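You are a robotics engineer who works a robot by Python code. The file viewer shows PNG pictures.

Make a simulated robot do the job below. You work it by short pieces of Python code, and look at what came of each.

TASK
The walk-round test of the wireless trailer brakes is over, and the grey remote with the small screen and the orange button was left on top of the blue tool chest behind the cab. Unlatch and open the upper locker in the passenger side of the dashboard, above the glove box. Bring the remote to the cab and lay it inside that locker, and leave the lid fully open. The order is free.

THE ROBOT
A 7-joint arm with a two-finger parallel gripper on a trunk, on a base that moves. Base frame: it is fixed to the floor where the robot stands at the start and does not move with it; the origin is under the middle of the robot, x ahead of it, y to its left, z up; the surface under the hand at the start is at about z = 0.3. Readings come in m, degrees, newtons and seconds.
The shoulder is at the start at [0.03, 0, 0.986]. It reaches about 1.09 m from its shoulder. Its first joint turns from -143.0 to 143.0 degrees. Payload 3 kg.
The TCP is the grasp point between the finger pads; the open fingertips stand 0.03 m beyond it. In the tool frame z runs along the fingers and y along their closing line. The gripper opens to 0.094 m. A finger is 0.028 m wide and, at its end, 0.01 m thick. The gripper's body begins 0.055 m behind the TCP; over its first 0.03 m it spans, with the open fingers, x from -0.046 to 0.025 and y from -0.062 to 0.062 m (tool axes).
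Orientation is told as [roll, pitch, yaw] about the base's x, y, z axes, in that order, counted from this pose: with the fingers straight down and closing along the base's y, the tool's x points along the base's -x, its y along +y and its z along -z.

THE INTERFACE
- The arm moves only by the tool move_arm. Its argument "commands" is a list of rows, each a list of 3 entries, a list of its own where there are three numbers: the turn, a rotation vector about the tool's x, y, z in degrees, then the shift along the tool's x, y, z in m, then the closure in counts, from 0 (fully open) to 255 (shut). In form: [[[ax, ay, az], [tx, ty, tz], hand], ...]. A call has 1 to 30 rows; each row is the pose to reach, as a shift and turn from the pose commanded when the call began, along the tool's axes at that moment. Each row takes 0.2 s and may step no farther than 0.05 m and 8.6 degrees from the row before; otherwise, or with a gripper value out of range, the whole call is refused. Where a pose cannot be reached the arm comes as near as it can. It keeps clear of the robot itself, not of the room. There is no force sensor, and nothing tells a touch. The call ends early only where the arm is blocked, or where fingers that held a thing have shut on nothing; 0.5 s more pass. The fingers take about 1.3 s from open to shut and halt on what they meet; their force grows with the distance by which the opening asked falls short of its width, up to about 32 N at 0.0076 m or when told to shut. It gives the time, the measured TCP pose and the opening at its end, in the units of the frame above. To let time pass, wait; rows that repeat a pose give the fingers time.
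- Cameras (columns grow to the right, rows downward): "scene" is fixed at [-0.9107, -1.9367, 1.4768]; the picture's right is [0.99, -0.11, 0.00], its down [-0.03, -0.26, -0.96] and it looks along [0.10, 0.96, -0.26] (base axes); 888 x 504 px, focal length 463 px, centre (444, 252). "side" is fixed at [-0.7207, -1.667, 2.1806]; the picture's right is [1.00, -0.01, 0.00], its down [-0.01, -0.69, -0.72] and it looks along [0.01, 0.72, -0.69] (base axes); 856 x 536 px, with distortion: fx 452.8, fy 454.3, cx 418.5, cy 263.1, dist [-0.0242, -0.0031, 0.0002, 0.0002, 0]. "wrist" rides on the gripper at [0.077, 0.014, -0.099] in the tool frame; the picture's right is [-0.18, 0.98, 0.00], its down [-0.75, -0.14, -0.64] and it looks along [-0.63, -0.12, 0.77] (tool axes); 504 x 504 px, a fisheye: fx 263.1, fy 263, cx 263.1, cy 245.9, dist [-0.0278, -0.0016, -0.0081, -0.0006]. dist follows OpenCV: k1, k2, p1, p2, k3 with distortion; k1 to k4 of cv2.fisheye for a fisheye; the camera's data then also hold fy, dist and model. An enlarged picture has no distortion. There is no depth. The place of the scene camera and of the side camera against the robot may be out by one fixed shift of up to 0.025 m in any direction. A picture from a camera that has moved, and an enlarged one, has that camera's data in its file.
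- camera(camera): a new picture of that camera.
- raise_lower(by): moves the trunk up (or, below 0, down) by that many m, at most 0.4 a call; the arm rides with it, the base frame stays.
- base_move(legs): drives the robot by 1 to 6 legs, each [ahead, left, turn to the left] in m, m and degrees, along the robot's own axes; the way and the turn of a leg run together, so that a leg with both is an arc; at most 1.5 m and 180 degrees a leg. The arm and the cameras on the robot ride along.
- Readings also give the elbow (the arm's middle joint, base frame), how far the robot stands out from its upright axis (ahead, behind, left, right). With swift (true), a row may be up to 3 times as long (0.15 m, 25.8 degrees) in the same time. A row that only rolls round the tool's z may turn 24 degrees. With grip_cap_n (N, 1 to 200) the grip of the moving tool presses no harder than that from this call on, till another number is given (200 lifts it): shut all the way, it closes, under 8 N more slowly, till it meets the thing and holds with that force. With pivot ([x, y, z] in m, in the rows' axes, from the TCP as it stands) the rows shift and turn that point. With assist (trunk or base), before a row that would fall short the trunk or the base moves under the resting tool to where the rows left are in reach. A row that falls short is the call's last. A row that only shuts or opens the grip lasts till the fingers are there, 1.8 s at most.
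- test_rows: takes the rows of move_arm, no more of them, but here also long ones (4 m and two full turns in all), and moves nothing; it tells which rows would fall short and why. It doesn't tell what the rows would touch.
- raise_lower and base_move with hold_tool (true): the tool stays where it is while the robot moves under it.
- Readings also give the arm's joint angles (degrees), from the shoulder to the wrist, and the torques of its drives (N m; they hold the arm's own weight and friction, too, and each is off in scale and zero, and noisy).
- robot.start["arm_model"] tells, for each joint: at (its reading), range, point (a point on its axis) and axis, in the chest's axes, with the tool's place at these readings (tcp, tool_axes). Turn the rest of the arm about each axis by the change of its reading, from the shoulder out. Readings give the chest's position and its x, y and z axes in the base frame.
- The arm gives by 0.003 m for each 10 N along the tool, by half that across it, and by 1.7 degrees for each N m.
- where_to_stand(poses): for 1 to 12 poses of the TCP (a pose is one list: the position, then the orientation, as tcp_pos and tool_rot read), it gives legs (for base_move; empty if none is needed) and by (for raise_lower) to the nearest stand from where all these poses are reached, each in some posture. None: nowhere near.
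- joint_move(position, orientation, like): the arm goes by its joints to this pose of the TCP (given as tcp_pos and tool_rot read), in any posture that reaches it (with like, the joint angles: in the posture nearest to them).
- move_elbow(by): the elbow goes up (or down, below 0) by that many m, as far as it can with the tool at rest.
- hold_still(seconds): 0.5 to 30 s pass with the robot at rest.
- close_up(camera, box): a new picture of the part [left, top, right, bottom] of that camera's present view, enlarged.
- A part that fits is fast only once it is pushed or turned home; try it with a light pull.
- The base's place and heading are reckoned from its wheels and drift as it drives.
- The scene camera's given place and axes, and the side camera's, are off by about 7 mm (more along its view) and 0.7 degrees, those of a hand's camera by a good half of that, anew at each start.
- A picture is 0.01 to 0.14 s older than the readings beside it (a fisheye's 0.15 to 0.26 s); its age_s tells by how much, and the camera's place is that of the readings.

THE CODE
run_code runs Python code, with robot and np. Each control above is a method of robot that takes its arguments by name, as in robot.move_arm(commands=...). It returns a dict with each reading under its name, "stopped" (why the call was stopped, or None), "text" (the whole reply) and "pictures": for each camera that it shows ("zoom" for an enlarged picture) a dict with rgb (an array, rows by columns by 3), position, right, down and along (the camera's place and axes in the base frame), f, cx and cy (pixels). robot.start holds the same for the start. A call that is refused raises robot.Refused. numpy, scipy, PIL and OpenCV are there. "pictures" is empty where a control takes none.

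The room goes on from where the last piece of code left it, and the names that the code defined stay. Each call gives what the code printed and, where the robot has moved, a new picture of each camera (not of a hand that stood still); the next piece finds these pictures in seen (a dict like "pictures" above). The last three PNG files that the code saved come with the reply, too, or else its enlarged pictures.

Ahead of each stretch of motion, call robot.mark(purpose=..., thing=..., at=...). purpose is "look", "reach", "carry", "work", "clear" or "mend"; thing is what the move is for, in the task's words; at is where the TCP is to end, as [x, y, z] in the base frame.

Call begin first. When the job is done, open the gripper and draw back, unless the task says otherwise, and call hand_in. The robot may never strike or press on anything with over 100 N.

Request:
begin()

```text
The code runs in /workdir/runs/start0.
t: 0.0
tcp_pos: [0.5381, -0.1812, 0.9987]
tool_rot: [0.0, 0.1, 0.0]
opening: 0.0942
joint angles: [19.3, 13.0, 0.4, 21.3, -0.7, 18.7, -19.4]
joint torques: [0.74, -16.12, 0.3, -3.64, 0.29, -0.14, 0.05]
elbow: [0.3742, -0.1257, 1.3864]
trunk travel left (down, up): [-0.077, 0.313]
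robot x, y, heading: [-0.0029, -0.0005, -0.1]
stands out: [0.602, 0.265, 0.235, 0.244]
chest position: [0.003, -0.001, 1.069]
chest axes: [[1.0, 0.0, -0.0024], [0.0, 1.0, 0.0006], [0.0024, -0.0006, 1.0]]
at 0 s; pictures: scene, wrist, side
```

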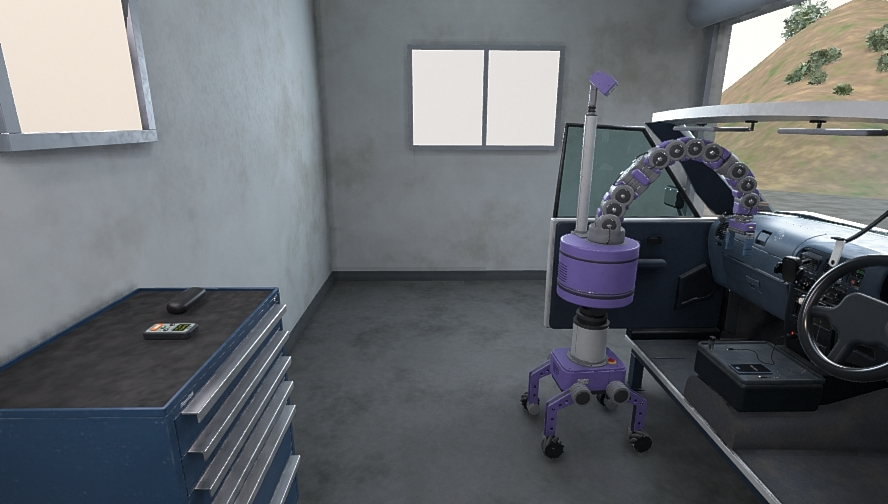

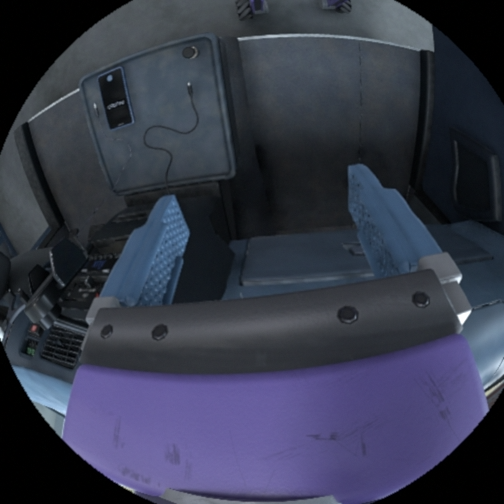

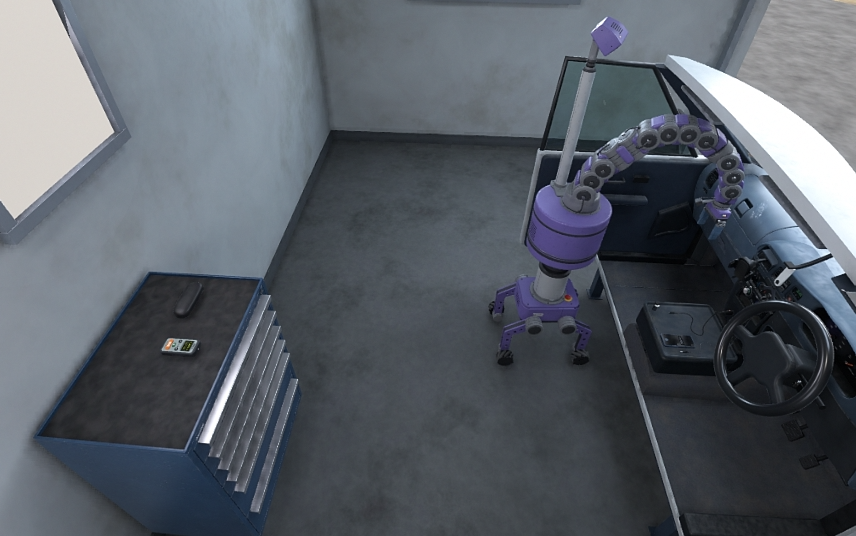

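```python
import json
for k,v in robot.start.items():
    if k!='pictures': print(k, v)
for c,p in robot.start['pictures'].items():
    print(c,{k:(v if k!='rgb' else v.shape) for k,v in p.items()})
print([m for m in dir(robot) if not m.startswith('_')])
z1=robot.close_up(camera='scene',box=[690,170,840,330])
z2=robot.close_up(camera='side',box=[680,150,830,300])
z3=robot.close_up(camera='side',box=[140,270,240,370])
```

```text
stopped None
text t: 0.0
tcp_pos: [0.5381, -0.1812, 0.9987]
tool_rot: [0.0, 0.1, 0.0]
opening: 0.0942
joint angles: [19.3, 13.0, 0.4, 21.3, -0.7, 18.7, -19.4]
joint torques: [0.74, -16.12, 0.3, -3.64, 0.29, -0.14, 0.05]
elbow: [0.3742, -0.1257, 1.3864]
trunk travel left (down, up): [-0.077, 0.313]
robot x, y, heading: [-0.0029, -0.0005, -0.1]
stands out: [0.602, 0.265, 0.235, 0.244]
chest position: [0.003, -0.001, 1.069]
chest axes: [[1.0, 0.0, -0.0024], [0.0, 1.0, 0.0006], [0.0024, -0.0006, 1.0]]
t 0.0
tcp_pos [0.5381, -0.1812, 0.9987]
tool_rot [0.0, 0.1, 0.0]
opening 0.0942
joint angles [19.3, 13.0, 0.4, 21.3, -0.7, 18.7, -19.4]
joint torques [0.74, -16.12, 0.3, -3.64, 0.29, -0.14, 0.05]
elbow [0.3742, -0.1257, 1.3864]
trunk travel left (down, up) [-0.077, 0.313]
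robot x, y, heading [-0.0029, -0.0005, -0.1]
stands out [0.602, 0.265, 0.235, 0.244]
chest position [0.003, -0.001, 1.069]
chest axes [[1.0, 0.0, -0.0024], [0.0, 1.0, 0.0006], [0.0024, -0.0006, 1.0]]
arm_model {'at': [19.32, 12.98, 0.42, 21.25, -0.75, 18.67, -19.43], 'range': [[-141.0, 141.0], [-24.0, 37.0], [-36.0, 36.0], [-17.0, 37.0], [-164.0, 164.0], [-39.0, 39.0], [-172.0, 172.0]], 'point': [[0.0276, 0.0006, -0.0841], [0.0697, -0.0142, 0.1288], [0.1502, -0.0429, 0.2351], [0.3716, -0.1238, 0.3178], [0.425, -0.1427, 0.2799], [0.5328, -0.1805, 0.1274], [0.533, -0.1806, 0.0674]], 'axis': [[0.0024, -0.0006, -1.0], [0.9925, 2.8311, 0.0006], [1.4713, -0.5155, -1.2528], [1.3576, 3.7623, 0.0461], [0.7838, -0.276, -0.5562], [0.9977, 2.8292, 0.002], [0.0035, -0.0005, -1.0]], 'slides': [False, False, False, False, False, False, False], 'tcp': [0.5334, -0.1806, -0.0676], 'tool_axes': [[-1.0, -0.0001, -0.0035], [-0.0001, 1.0, -0.0005], [0.0035, -0.0005, -1.0]]}
scene {'position': array([-0.9107, -1.9367,  1.4768]), 'right': array([ 0.9942, -0.1071,  0.    ]), 'down': array([-0.0283, -0.2628, -0.9644]), 'along': array([ 0.1033,  0.9589, -0.2643]), 'f': 462.7, 'cx': 444.0, 'cy': 252.0, 'age_s': 0.085, 'rgb': (504, 888, 3)}
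wrist {'position': array([ 0.4603, -0.1679,  1.0981]), 'right': array([ 1.835e-01,  9.830e-01, -5.000e-04]), 'down': array([ 0.7537, -0.1404,  0.642 ]), 'along': array([ 0.631 , -0.1183, -0.7667]), 'f': 263.1, 'cx': 263.1, 'cy': 245.9, 'fy': 263.0, 'dist': array([-0.0278, -0.0016, -0.0081, -0.0006]), 'model': 'fisheye', 'age_s': 0.22, 'rgb': (504, 504, 3)}
side {'position': array([-0.7207, -1.667 ,  2.1806]), 'right': array([ 1.  , -0.01,  0.  ]), 'down': array([-0.0069, -0.6928, -0.7211]), 'along': array([ 0.0072,  0.721 , -0.6929]), 'f': 452.8, 'cx': 418.5, 'cy': 263.1, 'fy': 454.3, 'dist': array([-0.0242, -0.0031,  0.0002,  0.0002,  0.    ]), 'model': 'radial', 'age_s': 0.113, 'rgb': (536, 856, 3)}
['Refused', 'start']
at 0 s; pictures: 002_zoom.png, 003_zoom.png, 004_zoom.png
```

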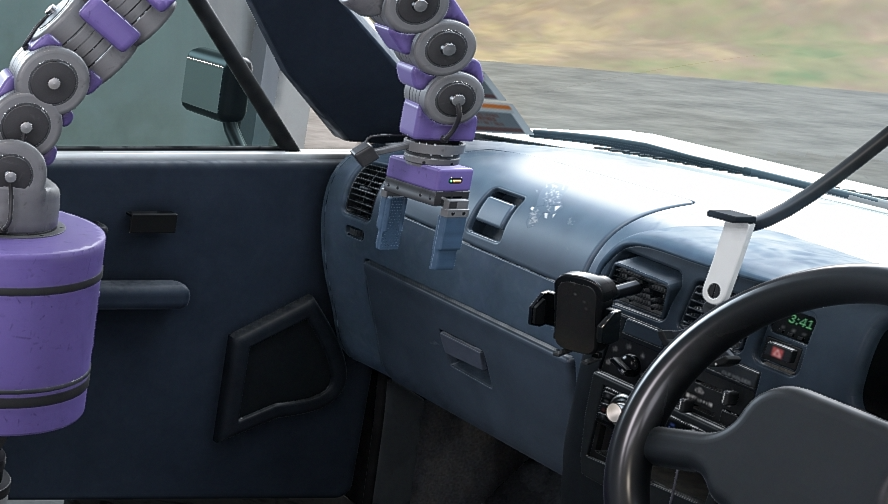

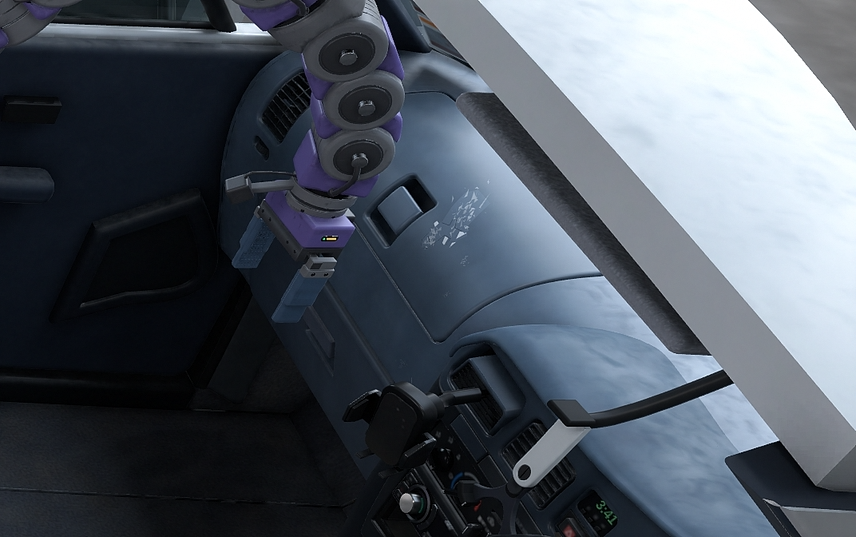

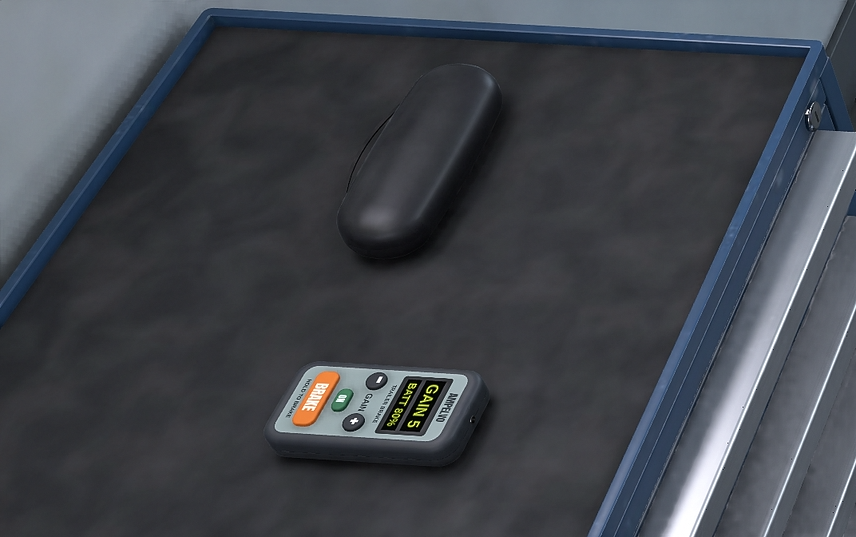

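```python
from PIL import Image
import cv2
def zoom(cam,box,name=None):
    r=robot.close_up(camera=cam,box=box)
    p=r['pictures']['zoom']
    if name: Image.fromarray(p['rgb']).save(name)
    return p
za=zoom('scene',[745,222,785,252],'za.png')
zb=zoom('side',[725,192,770,222],'zb.png')
for p in (za,zb): print({k:(v if k!='rgb' else v.shape) for k,v in p.items()})
Z1=z1['pictures']['zoom'];Z2=z2['pictures']['zoom'];Z3=z3['pictures']['zoom']
for p in (Z1,Z2,Z3): print({k:(v if k!='rgb' else v.shape) for k,v in p.items()})
```

```text
{'position': array([-0.9107, -1.9367,  1.4768]), 'right': array([ 0.9942, -0.1071,  0.    ]), 'down': array([-0.0283, -0.2628, -0.9644]), 'along': array([ 0.1033,  0.9589, -0.2643]), 'f': 7402.5, 'cx': -4692.0, 'cy': 492.0, 'age_s': 0.085, 'rgb': (504, 888, 3)}
{'position': array([-0.7207, -1.667 ,  2.1806]), 'right': array([ 1.  , -0.01,  0.  ]), 'down': array([-0.0069, -0.6928, -0.7211]), 'along': array([ 0.0072,  0.721 , -0.6929]), 'f': 6746.9, 'cx': -4546.5, 'cy': 1114.6, 'age_s': 0.113, 'rgb': (537, 856, 3)}
{'position': array([-0.9107, -1.9367,  1.4768]), 'right': array([ 0.9942, -0.1071,  0.    ]), 'down': array([-0.0283, -0.2628, -0.9644]), 'along': array([ 0.1033,  0.9589, -0.2643]), 'f': 1457.4, 'cx': -510.6, 'cy': 258.3, 'age_s': 0.085, 'rgb': (504, 888, 3)}
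{'position': array([-0.7207, -1.667 ,  2.1806]), 'right': array([ 1.  , -0.01,  0.  ]), 'down': array([-0.0069, -0.6928, -0.7211]), 'along': array([ 0.0072,  0.721 , -0.6929]), 'f': 1585.8, 'cx': -753.6, 'cy': 405.0, 'age_s': 0.113, 'rgb': (537, 856, 3)}
{'position': array([-0.7207, -1.667 ,  2.1806]), 'right': array([ 1.  , -0.01,  0.  ]), 'down': array([-0.0069, -0.6928, -0.7211]), 'along': array([ 0.0072,  0.721 , -0.6929]), 'f': 2407.6, 'cx': 1653.4, 'cy': -36.6, 'age_s': 0.113, 'rgb': (537, 856, 3)}
at 0 s; pictures: za.png, zb.png
```

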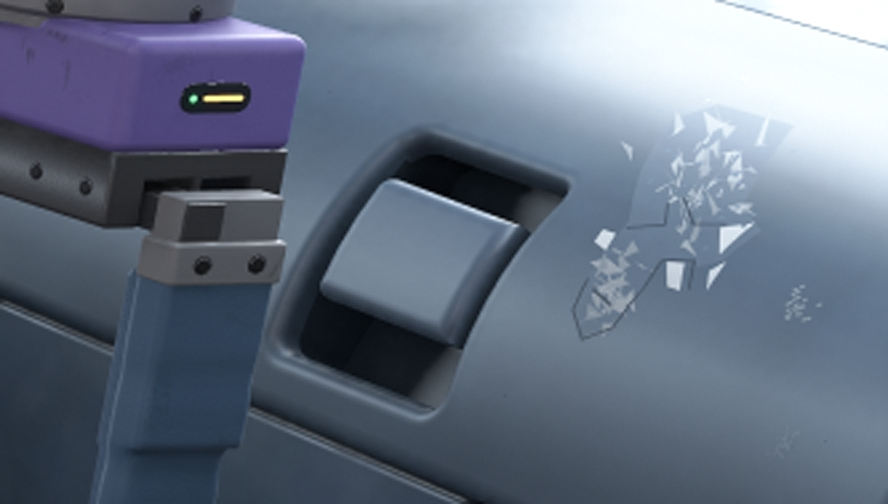

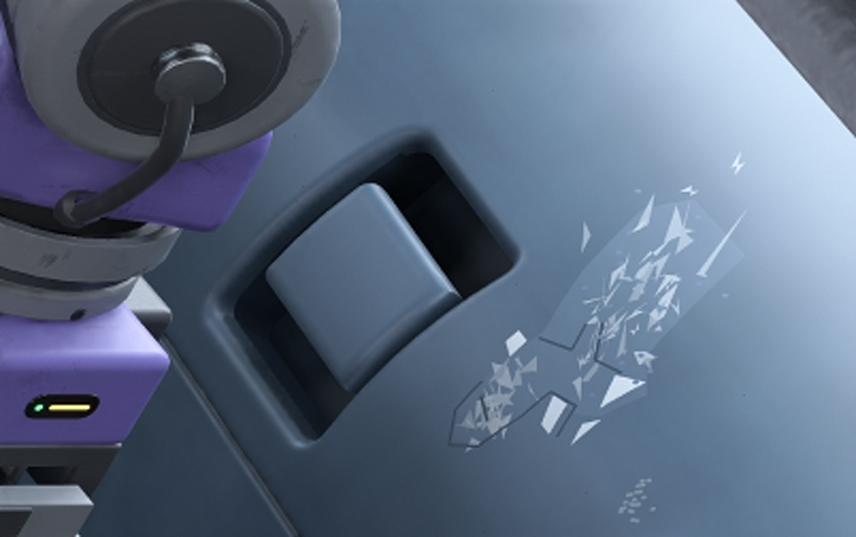

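```python
from scipy.spatial.transform import Rotation as Rot
from scipy.optimize import least_squares
R0=np.diag([-1.,1,-1])
def tool_R(rpy): return Rot.from_euler('xyz',rpy,degrees=True).as_matrix()@R0
def R_rpy(R): return Rot.from_matrix(R@R0.T).as_euler('xyz',degrees=True)
def ray(p,u,v):
    f=p['f'];fy=p.get('fy',f)
    K=np.array([[f,0,p['cx']],[0,fy,p['cy']],[0,0,1.]])
    m=p.get('model')
    pt=np.array([[[u,v]]],float)
    if m=='fisheye': x,y=cv2.fisheye.undistortPoints(pt,K,np.array(p['dist'],float))[0,0]
    elif m=='radial': x,y=cv2.undistortPoints(pt,K,np.array(p['dist'],float))[0,0]
    else: x,y=(u-p['cx'])/f,(v-p['cy'])/fy
    d=x*np.array(p['right'])+y*np.array(p['down'])+np.array(p['along'])
    return np.array(p['position'],float),d/np.linalg.norm(d)
def proj(p,X):
    X=np.atleast_2d(np.array(X,float))
    Rm=np.array([p['right'],p['down'],p['along']])
    c=(X-np.array(p['position']))@Rm.T
    f=p['f'];fy=p.get('fy',f)
    K=np.array([[f,0,p['cx']],[0,fy,p['cy']],[0,0,1.]])
    m=p.get('model')
    if m=='fisheye':
        r=np.hypot(c[:,0],c[:,1]);th=np.arctan2(r,c[:,2]);k=p['dist']
        td=th*(1+k[0]*th**2+k[1]*th**4+k[2]*th**6+k[3]*th**8)
        return np.c_[f*td*c[:,0]/r+p['cx'],fy*td*c[:,1]/r+p['cy']]
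    if m=='radial': return cv2.projectPoints(c,np.zeros(3),np.zeros(3),K,np.array(p['dist'],float))[0][:,0]
    return np.c_[f*c[:,0]/c[:,2]+p['cx'],fy*c[:,1]/c[:,2]+p['cy']]
def tri(*obs):
    A=np.zeros((3,3));b=np.zeros(3);rs=[]
    for p,u,v in obs:
        o,d=ray(p,u,v);M=np.eye(3)-np.outer(d,d);A+=M;b+=M@o;rs.append((o,d))
    X=np.linalg.solve(A,b)
    return X,[round(float(np.linalg.norm(np.cross(X-o,d))),4) for o,d in rs]
def onplane(p,u,v,n,c):
    o,d=ray(p,u,v);n=np.array(n,float);return o+d*(c-n@o)/(n@d)
np.set_printoptions(precision=4,suppress=True)
ga=zoom('scene',[715,205,775,255],'ga.png')
gb=zoom('side',[695,190,755,245],'gb.png')
R=tool_R(robot.start['tool_rot']);T=np.array(robot.start['tcp_pos'])
for p in (ga,gb):
    print({k:(v if k!='rgb' else v.shape) for k,v in p.items()})
    for s in (-1,1):
        print(proj(p,[T+R@np.array([x,s*y,0.03]) for x in(-.014,.014) for y in (.047,.057)]))
print(tri((za,388,180),(zb,370,183)))
print(tri((za,320,290),(zb,268,270)))
print(tri((za,448,338),(zb,345,388)))
print(tri((za,527,228),(zb,457,293)))
```

```text
{'position': array([-0.9107, -1.9367,  1.4768]), 'right': array([ 0.9942, -0.1071,  0.    ]), 'down': array([-0.0283, -0.2628, -0.9644]), 'along': array([ 0.1033,  0.9589, -0.2643]), 'f': 4663.6, 'cx': -2590.1, 'cy': 473.8, 'age_s': 0.085, 'rgb': (504, 888, 3)}
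[[491.8875 472.9408]
 [509.9367 479.3395]
 [428.9602 474.749 ]
 [446.7212 481.1665]]
[[330.6264 415.7716]
 [314.3165 409.9895]
 [270.2868 417.4161]
 [254.2398 411.6179]]
{'position': array([-0.7207, -1.667 ,  2.1806]), 'right': array([ 1.  , -0.01,  0.  ]), 'down': array([-0.0069, -0.6928, -0.7211]), 'along': array([ 0.0072,  0.721 , -0.6929]), 'f': 4352.8, 'cx': -2556.0, 'cy': 712.1, 'age_s': 0.113, 'rgb': (537, 856, 3)}
[[347.8027 408.2711]
 [359.1762 423.1537]
 [283.5441 408.5977]
 [294.6725 423.4835]]
[[244.9939 273.7423]
 [234.475  259.9779]
 [182.952  274.0414]
 [172.6599 260.2743]]
(array([ 0.7302, -0.0702,  1.0109]), [0.0021, 0.0021])
(array([ 0.716 , -0.0698,  0.9793]), [0.0022, 0.0022])
(array([ 0.7077, -0.1269,  0.9798]), [0.0025, 0.0025])
(array([ 0.7294, -0.121 ,  1.009 ]), [0.0017, 0.0017])
at 0 s; pictures: ga.png, gb.png
```

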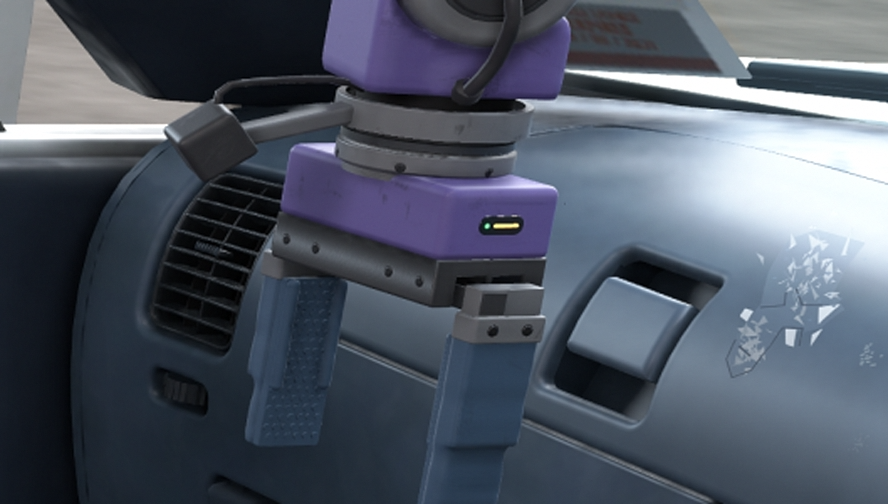

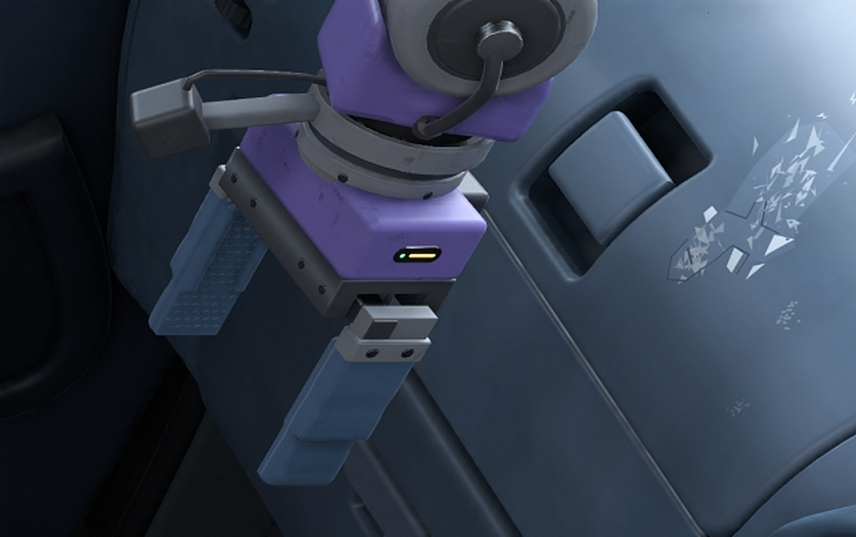

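```python
la=zoom('scene',[725,205,815,265],'la.png')
lb=zoom('side',[715,170,815,255],'lb.png')
w0=robot.start['pictures']['wrist']
wz=zoom('wrist',[200,190,480,330],'wz.png')
print({k:(v if k!='rgb' else v.shape) for k,v in wz.items()})
```

```text
{'position': array([ 0.4603, -0.1679,  1.0981]), 'right': array([ 0.1835,  0.983 , -0.0005]), 'down': array([ 0.7537, -0.1404,  0.642 ]), 'along': array([ 0.631 , -0.1183, -0.7667]), 'f': 346.2, 'cx': 87.9, 'cy': 222.8, 'age_s': 0.22, 'rgb': (504, 504, 3)}
at 0 s; pictures: la.png, lb.png, wz.png
```

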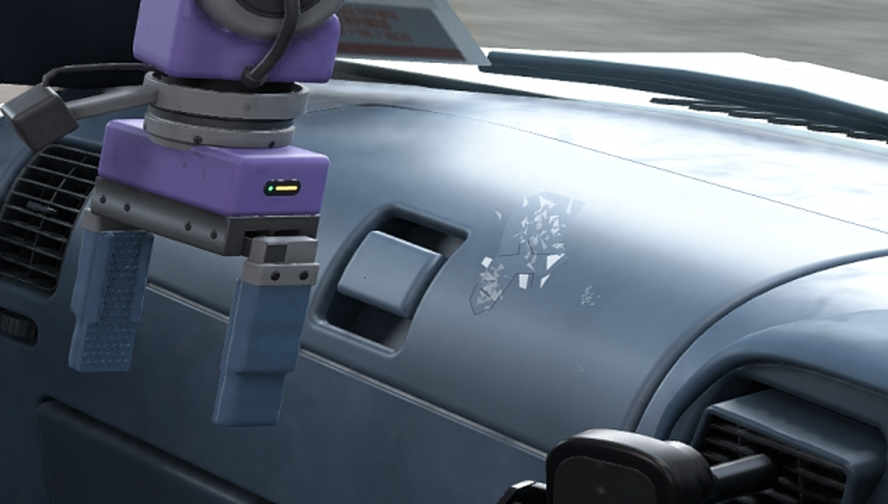

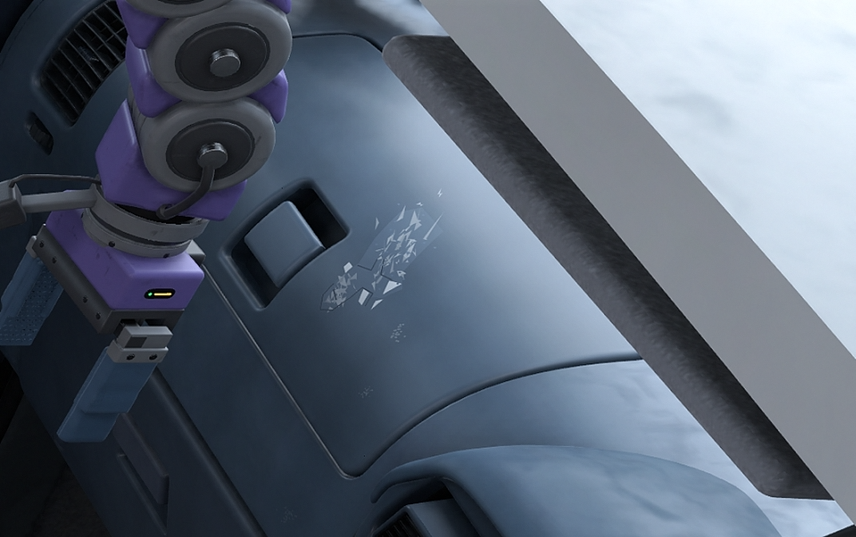

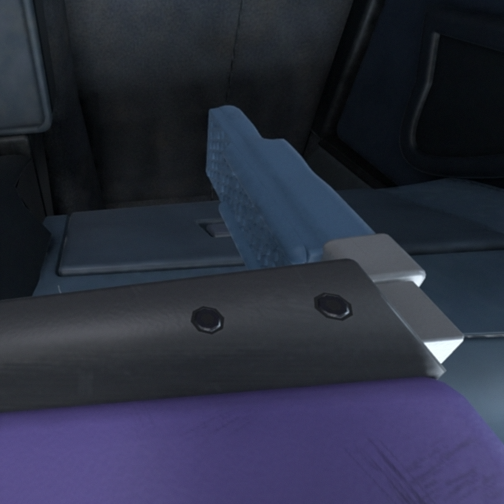

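```python
ra=zoom('scene',[135,310,205,350],'ra.png')
rb=zoom('side',[155,328,207,364],'rb.png')
rc=zoom('scene',[0,270,310,440],'rc.png')
```

```text
at 0 s; pictures: ra.png, rb.png, rc.png
```

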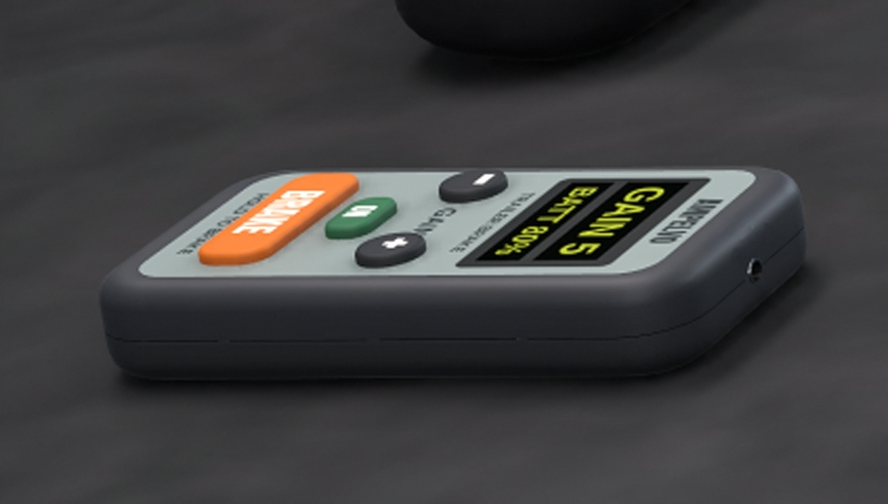

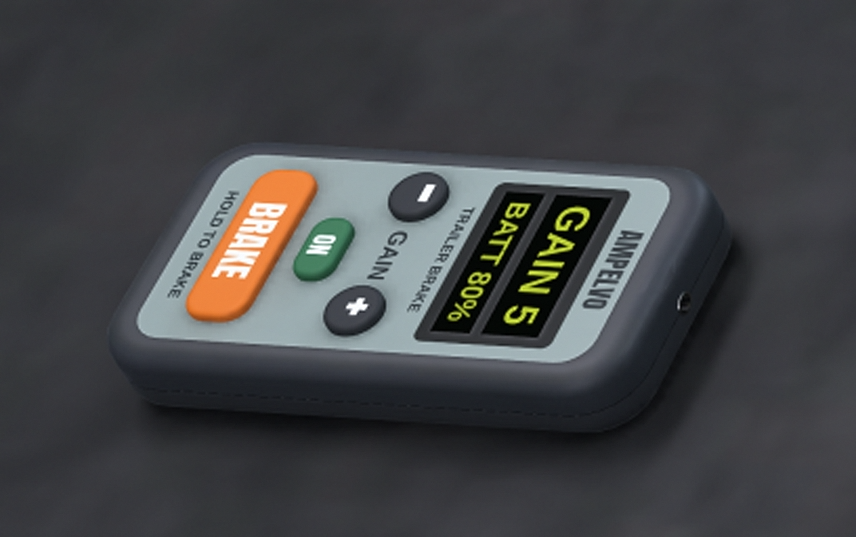

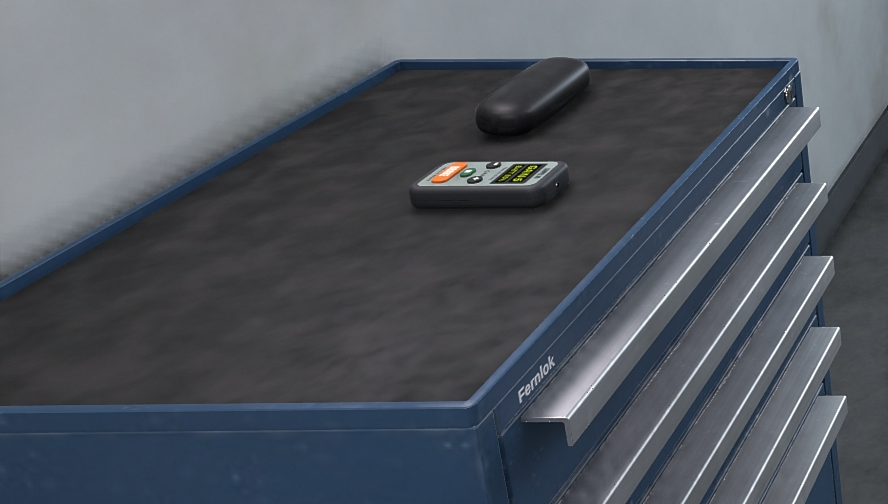

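```python
ca=zoom('scene',[690,330,830,400],'ca.png')
cb=zoom('side',[632,295,742,375],'cb.png')
cc=zoom('wrist',[75,30,245,200],'cc.png')
```

```text
at 0 s; pictures: ca.png, cb.png, cc.png
```

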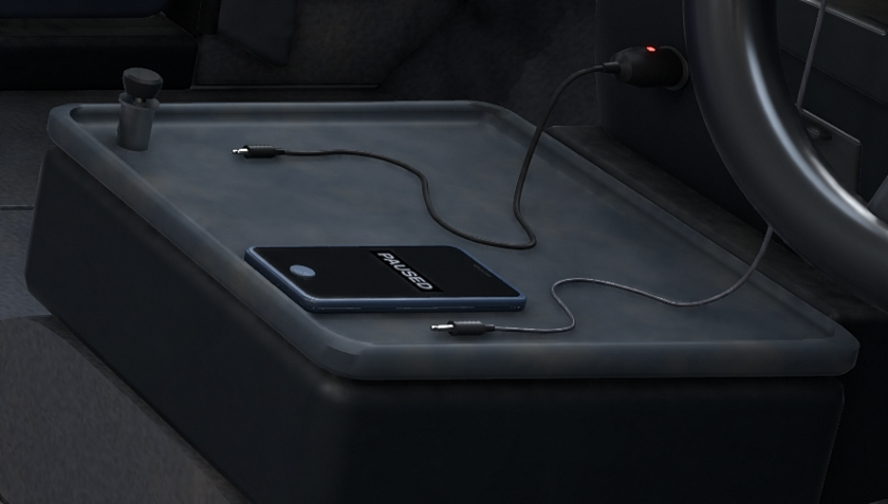

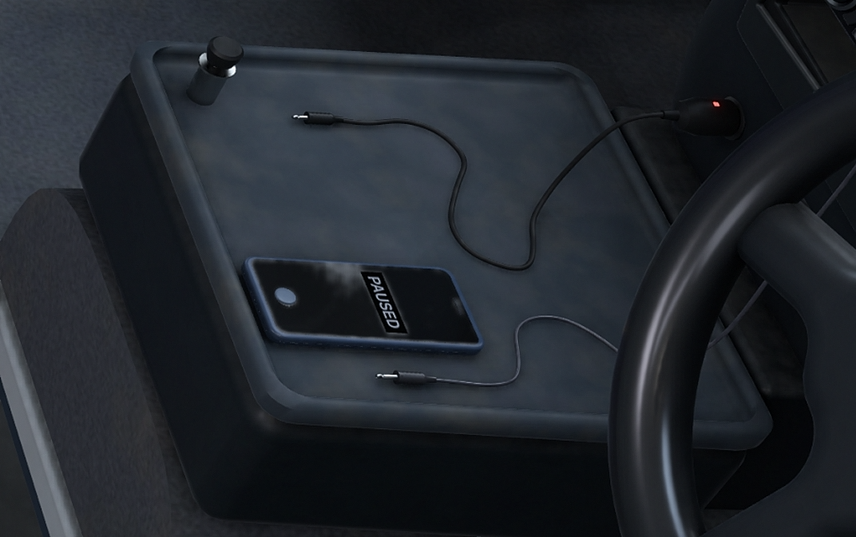

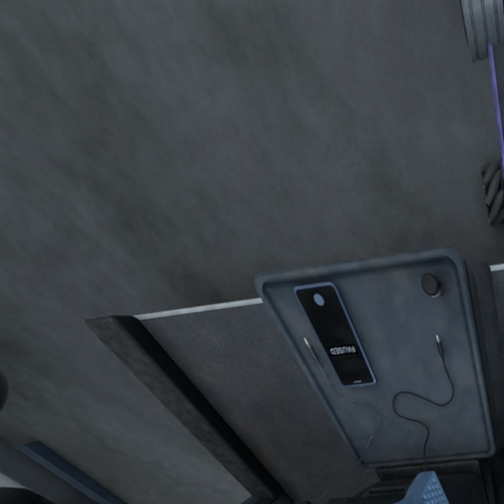

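```python
S0=robot.start['pictures']
def camname(p):
    if np.allclose(p['position'],S0['scene']['position'],atol=1e-3): return 'scene'
    if np.allclose(p['position'],S0['side']['position'],atol=1e-3): return 'side'
    return 'wrist'
def corr(p,x=None):
    if x is None: x=CAL
    n=camname(p);q=dict(p)
    Rm=np.array([p['right'],p['down'],p['along']]).T
    i={'scene':3,'side':9,'wrist':15}[n]
    pos=np.array(p['position'])+Rm@x[i:i+3]+(x[:3] if n!='wrist' else 0)
    Rn=Rm@Rot.from_rotvec(x[i+3:i+6]).as_matrix()
    q['position']=pos;q['right'],q['down'],q['along']=Rn.T
    return q
def tp(x,y,z): return T+R@np.array([x,y,z])
known=[(tp(-.014,.047,.03),(ga,318,445)),(tp(.014,.047,.03),(ga,258,446)),
(tp(-.014,.047,.03),(gb,218,334)),(tp(.014,.047,.03),(gb,157,334)),
(tp(-.014,-.057,.03),(gb,332,485)),(tp(.014,-.057,.03),(gb,268,485)),
(tp(-.014,-.057,.03),(la,275,424)),(tp(.014,-.057,.03),(la,223,426))]
ties=[[(ra,485,179),(rb,427,192)],[(ra,395,243),(rb,357,307)],[(ra,755,268),(rb,684,301)],[(ra,455,265),(rb,414,339)],[(ra,710,179),(rb,631,190)],
[(rc,796,59),(Z3,820,42)],[(rc,397,60),(Z3,208,9)],
[(ca,302,271),(cb,286,296),(cc,319,299)],[(ca,233,152),(cb,293,117),(cc,437,335)],[(ca,431,327),(cb,376,376),(cc,305,338)],[(ca,143,75),(cb,226,47),(cc,430,283)],
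[(ca,651,49),(cb,716,103)],
[(za,604,239),(zb,516,343)],[(za,675,274),(zb,553,413)],[(za,583,339),(zb,451,444)],[(za,193,99),(zb,38,408)],[(za,202,265),(gb,372,353)],[(za,256,263),(gb,407,353)]]
def angres(p,u,v,X,x):
    q=corr(p,x);o,d=ray(q,u,v);e=(X-o)/np.linalg.norm(X-o)
    return (e-d)/(0.003 if camname(p)=='wrist' else 0.0005)
def BA():
    X0=np.concatenate([tri(*t)[0] for t in ties])
    sig=np.r_[[.014]*3,[.005,.005,.008],[np.radians(.5)]*3,[.005,.005,.008],[np.radians(.5)]*3,[.003]*3,[np.radians(.3)]*3]
    def f(v):
        x=v[:21];r=[x/sig]
        for X,o in known: r.append(angres(*o,X,x))
        for i,t in enumerate(ties):
            for o in t: r.append(angres(*o,v[21+3*i:24+3*i],x))
        return np.concatenate(r)
    s=least_squares(f,np.r_[np.zeros(21),X0],loss='soft_l1')
    print('cost',s.cost,'max',np.abs(s.fun).max());print(s.x[:21].reshape(-1,3))
    return s.x[:21],s.x[21:].reshape(-1,3)
CAL,P=BA();print(P)
def ctri(*obs): return tri(*[(corr(p),u,v) for p,u,v in obs])
print('paddle')
print(ctri((za,388,180),(zb,370,183)))
print(ctri((za,320,290),(zb,268,270)))
print(ctri((za,448,338),(zb,345,388)))
print(ctri((za,527,228),(zb,457,293)))
print('recess')
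print(ctri((za,415,130),(zb,425,130)))
print(ctri((za,572,180),(zb,522,258)))
print(ctri((za,438,418),(zb,310,447)))
print(ctri((za,272,355),(zb,207,310)))
```

```text
cost 4.76076621672469 max 1.5245642356973028
[[ 0.0011 -0.0021  0.0174]
 [-0.0007 -0.0016 -0.0029]
 [-0.0036 -0.0003 -0.0014]
 [ 0.0009  0.0001  0.0012]
 [ 0.0083  0.0003  0.001 ]
 [ 0.0007  0.0013  0.0046]
 [-0.0044  0.0024  0.0011]]
[[-1.4963 -0.755   0.9889]
 [-1.5    -0.7863  0.9891]
 [-1.4366 -0.7755  0.9754]
 [-1.4858 -0.7933  0.9868]
 [-1.453  -0.7526  0.9857]
 [-1.3026 -0.448   0.9726]
 [-1.7536 -0.4116  0.975 ]
 [ 0.3891 -0.4691  0.5881]
 [ 0.4633 -0.3096  0.5817]
 [ 0.4258 -0.5294  0.5827]
 [ 0.4089 -0.2843  0.628 ]
 [ 0.6768 -0.3838  0.6807]
 [ 0.7652 -0.1097  1.0157]
 [ 0.7607 -0.1397  1.0132]
 [ 0.7496 -0.1261  0.9916]
 [ 0.5303 -0.2321  1.0877]
 [ 0.5294 -0.246   1.0474]
 [ 0.5438 -0.2466  1.0477]]
paddle
(array([ 0.7686, -0.0274,  1.0133]), [0.0001, 0.0001])
(array([ 0.7545, -0.0265,  0.9808]), [0.0001, 0.0001])
(array([ 0.7447, -0.0864,  0.9819]), [0.0001, 0.0001])
(array([ 0.7666, -0.0807,  1.0119]), [0.0006, 0.0006])
recess
(array([ 0.784 , -0.0171,  1.0254]), [0.0005, 0.0005])
(array([ 0.7769, -0.0822,  1.0259]), [0.0001, 0.0001])
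(array([ 0.748 , -0.084 ,  0.9579]), [0.0003, 0.0003])
(array([ 0.7512, -0.0173,  0.9591]), [0.0001, 0.0001])
at 0 s; pictures: none, as the robot has not moved
```

```python
def plane_of(p,a,b):
    o,d1=ray(corr(p),*a);_,d2=ray(corr(p),*b);n=np.cross(d1,d2);n/=np.linalg.norm(n);return n,n@o
def line2(p1,a1,b1,p2,a2,b2):
    n,c=plane_of(p2,a2,b2)
    A=onplane(corr(p1),*a1,n,c);B=onplane(corr(p1),*b1,n,c);d=B-A
    print(A,B,'yaw from y',np.degrees(np.arctan(d[0]/d[1])))
    return A,B
print('lid bottom edge');A,B=line2(lb,(205,268),(345,474),la,(150,289),(545,455))
print('floor edge');line2(S0['side'],(599,260),(679,525),S0['scene'],(628,337),(778,502))
yaw=np.radians(-4.8)
ex=np.array([np.cos(yaw),np.sin(yaw),0]);ey=np.array([-np.sin(yaw),np.cos(yaw),0]);ez=np.array([0,0,1.])
C=np.array([ex,ey,ez])
print('corner',C@B, 'latch',C@np.array([.758,-.054,.997]))
yy=ey@B-0.005
for uv in [(358,475),(400,437),(450,402),(500,380),(550,367),(600,360),(640,357)]:
    X=onplane(corr(lb),*uv,ey,yy);print(C@X,proj(corr(la),X),proj(corr(Z1),X))
for uv in [(587,266),(610,237),(640,217),(670,206),(693,203)]:
    X=onplane(corr(Z1),*uv,ey,yy);print(C@X)
va=zoom('scene',[640,90,888,230],'va.png')
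vb=zoom('side',[640,40,856,290],'vb.png')
```

```text
lid bottom edge
[ 0.7525 -0.0107  0.9408] [ 0.7326 -0.2378  0.9362] yaw from y 5.0152264914525055
floor edge
[0.4164 0.3556 0.2984] [ 0.2791 -1.1302  0.3089] yaw from y 5.2774700339872105
corner [ 0.7499 -0.1756  0.9362] latch [0.7599 0.0096 0.997 ]
[ 0.7544 -0.1806  0.9399] [[614.9963 472.7616]] [[580.4517 287.5363]]
[ 0.7644 -0.1806  0.9745] [[648.7839 406.1875]] [[593.1224 262.5704]]
[ 0.7804 -0.1806  1.006 ] [[693.5227 344.9327]] [[609.8998 239.5993]]
[ 0.8018 -0.1806  1.026 ] [[744.2765 305.4966]] [[628.933  224.8104]]
[ 0.8267 -0.1806  1.0385] [[799.1898 280.8562]] [[649.526 215.57 ]]
[ 0.8541 -0.1806  1.046 ] [[856.8701 265.9468]] [[671.1567 209.9788]]
[ 0.8771 -0.1806  1.0498] [[904.1808 258.2056]] [[688.8987 207.0758]]
[ 0.7569 -0.1806  0.9698]
[ 0.7797 -0.1806  1.0096]
[ 0.8142 -0.1806  1.0366]
[ 0.8512 -0.1806  1.0514]
[ 0.8811 -0.1806  1.0553]
at 0 s; pictures: va.png, vb.png
```

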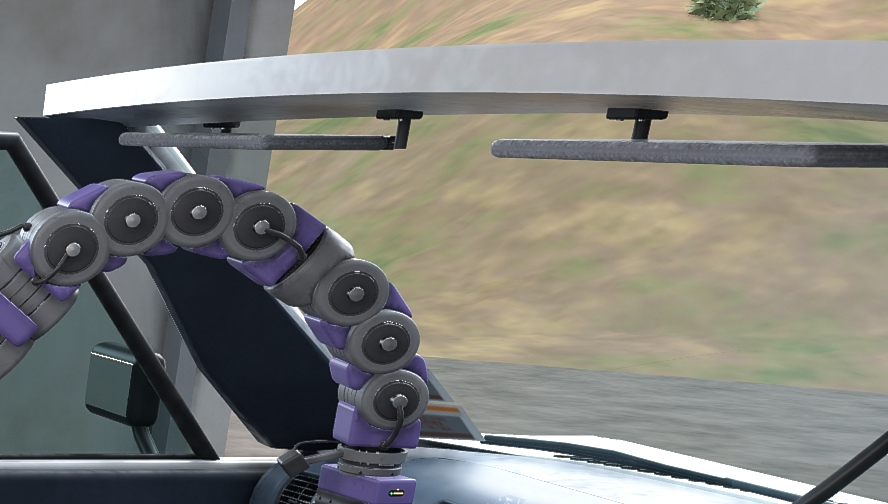

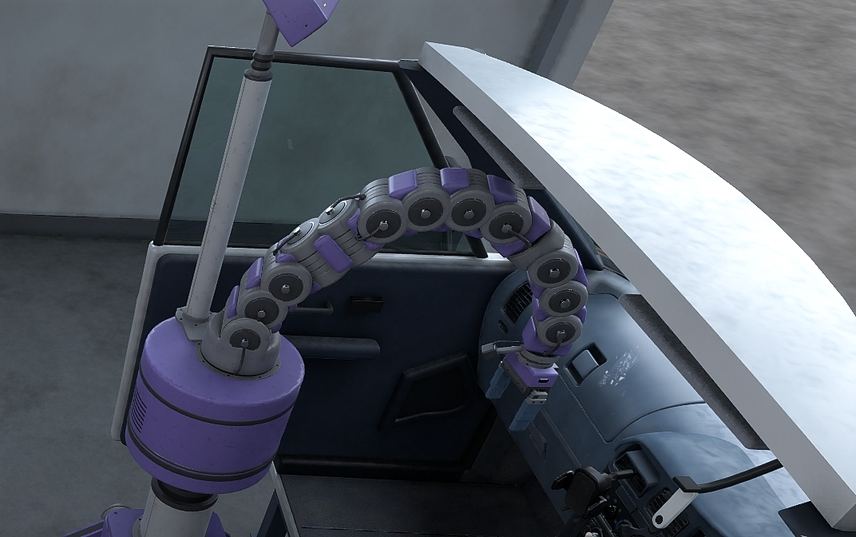

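```python
yaw=np.radians(-5.0)
ex=np.array([np.cos(yaw),np.sin(yaw),0]);ey=np.array([-np.sin(yaw),np.cos(yaw),0]);C=np.array([ex,ey,ez])
for n,o in dict(visor_far=[(va,120,138),(vb,455,108)],visor_near=[(va,266,142),(vb,527,188)],roof_far=[(va,46,85),(vb,427,42)],
   holder=[(Z1,578,274),(Z2,398,383)],holder_arm=[(Z1,545,293),(Z2,372,392)],stalk=[(Z1,713,290),(Z2,526,472)],door_top=[(S0['scene'],566,123),(S0['side'],566,57)],door_bot=[(S0['scene'],546,326),(S0['side'],524,245)],
   arm_top=[(va,160,175),(vb,455,172)],head=[(S0['scene'],617,85),(S0['side'],628,33)]).items():
    X,e=ctri(*o);print(n,X,C@X,e)
# top seam of lid
n,c=plane_of(la,(390,106),(880,230))
print(n@ey, C@n, c)
for x in (.88,.9,.92,.94): 
    nn=C@n;print(x,(c-nn[0]*x-nn[1]*0)/nn[2])
for uv in [(298,35),(350,34),(370,42),(383,52)]:
    print(C@onplane(corr(lb),*uv,ez,1.052))
for uv in [(310,110),(350,104),(390,106)]:
    print(C@onplane(corr(la),*uv,ez,1.052))
import inspect
for m in ['move_arm','test_rows','joint_move','where_to_stand','base_move','mark']:
    try: print(m,inspect.signature(getattr(robot,m)),getattr(robot,m).__doc__)
    except Exception as e: print(m,e)
```

```text
visor_far [0.36   0.1145 1.4771] [0.3486 0.1455 1.4771] [0.0002, 0.0002]
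visor_near [ 0.3316 -0.2117  1.4761] [ 0.3488 -0.182   1.4761] [0.0046, 0.0046]
roof_far [0.3453 0.2745 1.5446] [0.32   0.3036 1.5446] [0.0021, 0.0021]
holder [ 0.5755 -0.3928  1.0074] [ 0.6075 -0.3411  1.0074] [0.0063, 0.0063]
holder_arm [ 0.5675 -0.3694  0.9757] [ 0.5975 -0.3185  0.9757] [0.0, 0.0]
stalk [ 0.6007 -0.5508  1.0329] [ 0.6464 -0.4963  1.0329] [0.0009, 0.0009]
door_top [-0.0511  0.3733  1.4992] [-0.0834  0.3675  1.4992] [0.0005, 0.0005]
door_bot [-0.0632  0.4072  0.384 ] [-0.0985  0.4002  0.384 ] [0.0102, 0.0102]
arm_top [ 0.2956 -0.0742  1.4373] [ 0.301  -0.0481  1.4373] [0.0024, 0.0024]
head [0.095  0.1583 1.6629] [0.0808 0.166  1.6629] [0.0025, 0.0025]
-0.021543859526220017 [-0.2377 -0.0215 -0.9711] -1.2345022585052987
0.88 1.0558553336736043
0.9 1.0509603622180252
0.92 1.0460653907624466
0.94 1.0411704193068678
[0.8281 0.2031 1.052 ]
[0.8678 0.2075 1.052 ]
[0.8775 0.1972 1.052 ]
[0.8807 0.1837 1.052 ]
[0.8231 0.1834 1.052 ]
[0.8586 0.2008 1.052 ]
[0.8781 0.1946 1.052 ]
move_arm (**given) None
test_rows (**given) None
joint_move (**given) None
where_to_stand (**given) None
base_move (**given) None
mark (**given) None
at 0 s; pictures: none, as the robot has not moved
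```

```python
def bright(p,name,g=0.5,box=None,s=1):
    a=(255*(p['rgb']/255.)**g).astype(np.uint8)
    im=Image.fromarray(a)
    if box: im=im.crop(box)
    im=im.resize((int(im.width*s),int(im.height*s)),Image.LANCZOS);im.save(name)
bright(za,'a.png',.45,(250,100,610,440),2.2)
bright(zb,'b.png',.45,(190,110,550,470),2.2)
```

```text
at 0 s; pictures: a.png, b.png
```

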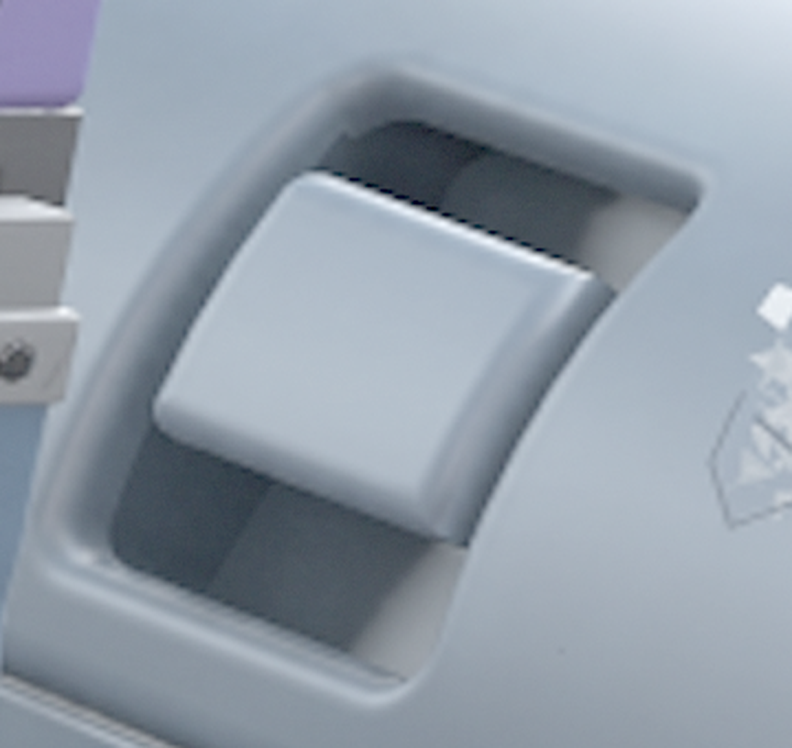

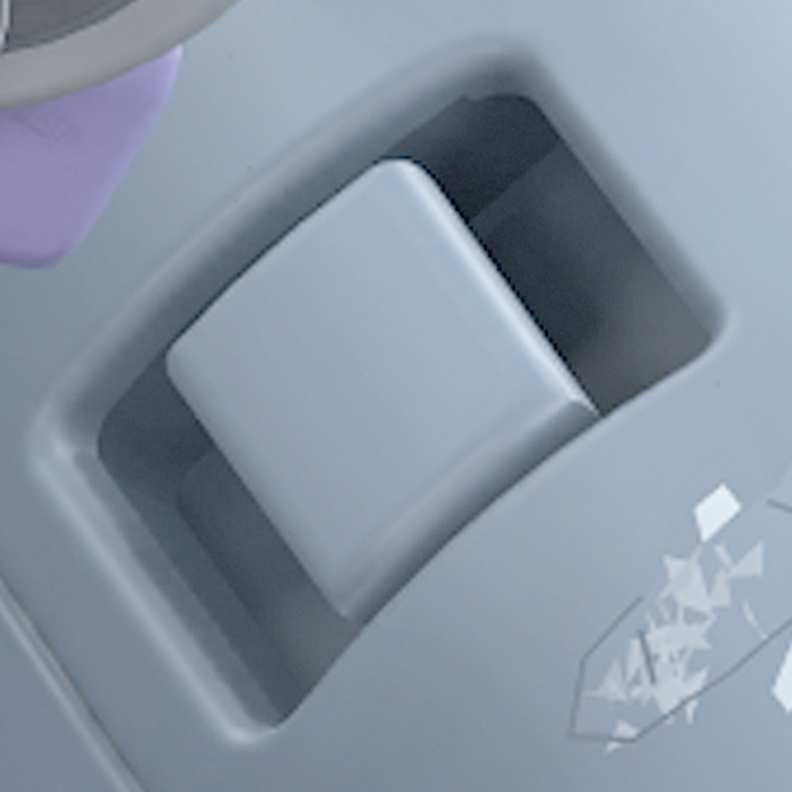

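```python
from scipy.spatial.transform import Slerp
AM=robot.start['arm_model']
last=robot.start
def fk(q,st=None):
    st=st or last
    Rm=np.eye(3);t=np.zeros(3);pts=[]
    for i in range(7):
        p=np.array(AM['point'][i]);a=np.array(AM['axis'][i])
        pts.append(Rm@p+t)
        Ri=Rot.from_rotvec(a*np.radians(q[i]-AM['at'][i])).as_matrix()
        t=t+Rm@(p-Ri@p);Rm=Rm@Ri
    Cx=np.array(st['chest axes']).T;cp=np.array(st['chest position'])
    return Cx@(Rm@np.array(AM['tcp'])+t)+cp,Cx@Rm@np.array(AM['tool_axes']).T,np.array(pts)@Cx.T+cp
def ik(P,Rt,q0,st=None):
    q0=np.array(q0,float);lo,hi=np.array(AM['range']).T
    w=np.array([1,3,4,4,1,3,1])
    def f(q):
        p,Rm,_=fk(q,st)
        return np.r_[(p-P)*1000,Rot.from_matrix(Rm@Rt.T).as_rotvec()*300,0.03*w*(q-q0)]
    s=least_squares(f,np.clip(q0,lo+.01,hi-.01),bounds=(lo,hi));return s.x,np.linalg.norm(s.fun[:6])
cmdP=np.array(last['tcp_pos']);cmdR=tool_R(last['tool_rot']);cmdG=0
def cnt(w): return int(round(np.clip(255*(1-w/0.094),0,255)))
def path(wps,step=0.035,ang=7.5,start=None):
    P,Rm,G=start or (cmdP,cmdR,cmdG);out=[]
    for P2,R2,G2 in wps:
        P2=np.array(P2,float)
        a=np.degrees(Rot.from_matrix(Rm.T@R2).magnitude())
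        n=max(1,int(np.ceil(max(np.linalg.norm(P2-P)/step,a/ang))))
        sl=Slerp([0,1],Rot.from_matrix([Rm,R2]))
        for i in range(1,n+1):
            s=i/n;out.append((P+(P2-P)*s,sl(s).as_matrix(),G+(G2-G)*s))
        P,Rm,G=P2,R2,G2
    return out
def rows(ps):
    return [[Rot.from_matrix(cmdR.T@Rm).as_rotvec(degrees=True).tolist(),(cmdR.T@(P-cmdP)).tolist(),int(round(G))] for P,Rm,G in ps]
def show(r):
    for k in ['t','stopped','tcp_pos','tool_rot','opening','joint angles','joint torques','elbow','robot x, y, heading','chest position']: print(k,r.get(k))
def sync(r):
    global last,cmdP,cmdR
    last=r;cmdP=np.array(r['tcp_pos']);cmdR=tool_R(r['tool_rot'])
def go(ps,**kw):
    global cmdP,cmdR,cmdG,last
    r=robot.move_arm(commands=rows(ps),**kw);last=r
    cmdP,cmdR,cmdG=ps[-1];show(r)
    print('err pos(cab)',C@(np.array(r['tcp_pos'])-cmdP),'rot(cab)',C@Rot.from_matrix(tool_R(r['tool_rot'])@cmdR.T).as_rotvec(degrees=True))
    if r['stopped']: print(r['text']);sync(r)
    return r
def sim(ps,q=None,st=None):
    q=last['joint angles'] if q is None else q
    for P,Rm,G in ps:
        q,e=ik(P,Rm,q,st);pts=fk(q,st)[2];print(np.round(q,1),round(e,1),'elbow',C@pts[3],'wrist',C@pts[5])
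    return q
def cab(u,v,z): return C.T@np.array([u,v,z])
def Rlatch(down):
    a=np.radians(down);z=ex*np.cos(a)-ez*np.sin(a);x=ey;return np.array([x,np.cross(z,x),z]).T
PC=cab(.7605,.011,.997)
Rg=Rlatch(27)
pre=path([(PC-Rg[:,2]*0.08,Rg,cnt(.046))])
print(len(pre));sim(pre)
print(robot.test_rows(commands=rows(pre))['text'])
```

```text
15
[ 19.7  13.    0.8  21.2   3.4  18.  -17. ] 0.0 elbow [ 0.3835 -0.0967  1.3857] wrist [ 0.5501 -0.1351  1.1954]
[ 20.   12.9   1.3  21.5   7.7  17.  -15. ] 0.0 elbow [ 0.381  -0.1017  1.3875] wrist [ 0.547  -0.1354  1.1958]
[ 20.2  12.8   1.7  21.8  12.1  15.8 -13.3] 0.0 elbow [ 0.3786 -0.1064  1.3888] wrist [ 0.5431 -0.1344  1.1949]
[ 20.3  12.7   2.3  22.3  16.8  14.4 -12.2] 0.0 elbow [ 0.3765 -0.1109  1.3896] wrist [ 0.5387 -0.1317  1.1929]
[ 20.3  12.7   3.   22.8  22.   12.8 -12. ] 0.0 elbow [ 0.3747 -0.1154  1.3896] wrist [ 0.5339 -0.1275  1.1897]
[ 19.9  12.7   4.1  23.4  27.8  11.1 -13. ] 0.0 elbow [ 0.3732 -0.1205  1.3884] wrist [ 0.529  -0.1215  1.1854]
[ 19.2  12.8   5.7  24.1  34.4   9.2 -15.9] 0.0 elbow [ 0.3717 -0.1273  1.3852] wrist [ 0.5242 -0.1137  1.1802]
[ 17.5  13.    8.7  24.8  41.6   7.1 -21.5] 0.0 elbow [ 0.3688 -0.1382  1.3779] wrist [ 0.5198 -0.104   1.1743]
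[ 13.6  13.1  14.9  25.3  44.    4.6 -26.8] 0.0 elbow [ 0.3612 -0.1544  1.3617] wrist [ 0.516  -0.0926  1.1676]
[  7.9  12.9  22.5  25.1  37.4   2.4 -24.6] 0.1 elbow [ 0.3498 -0.1644  1.3382] wrist [ 0.5129 -0.0793  1.1604]
[  2.4  12.5  28.8  24.5  27.9   0.8 -17.6] 0.0 elbow [ 0.3402 -0.1633  1.3157] wrist [ 0.5108 -0.0643  1.1528]
[-2.8 11.9 33.8 23.7 18.  -0.6 -8.4] 0.0 elbow [ 0.3338 -0.1544  1.2969] wrist [ 0.5098 -0.0477  1.145 ]
[-7.3 11.5 36.  22.9  6.  -1.9  7.3] 0.0 elbow [ 0.3355 -0.1381  1.2892] wrist [ 0.5102 -0.0295  1.1371]
[-10.8  11.6  36.   22.5  -2.3  -3.7  23. ] 0.0 elbow [ 0.344  -0.1188  1.2885] wrist [ 0.512  -0.0099  1.1293]
[-14.3  11.9  36.   22.   -4.7  -5.5  32.9] 0.0 elbow [ 0.352  -0.0991  1.285 ] wrist [0.5155 0.011  1.1218]
every row is in reach
at 0 s; pictures: scene, wrist, side
```

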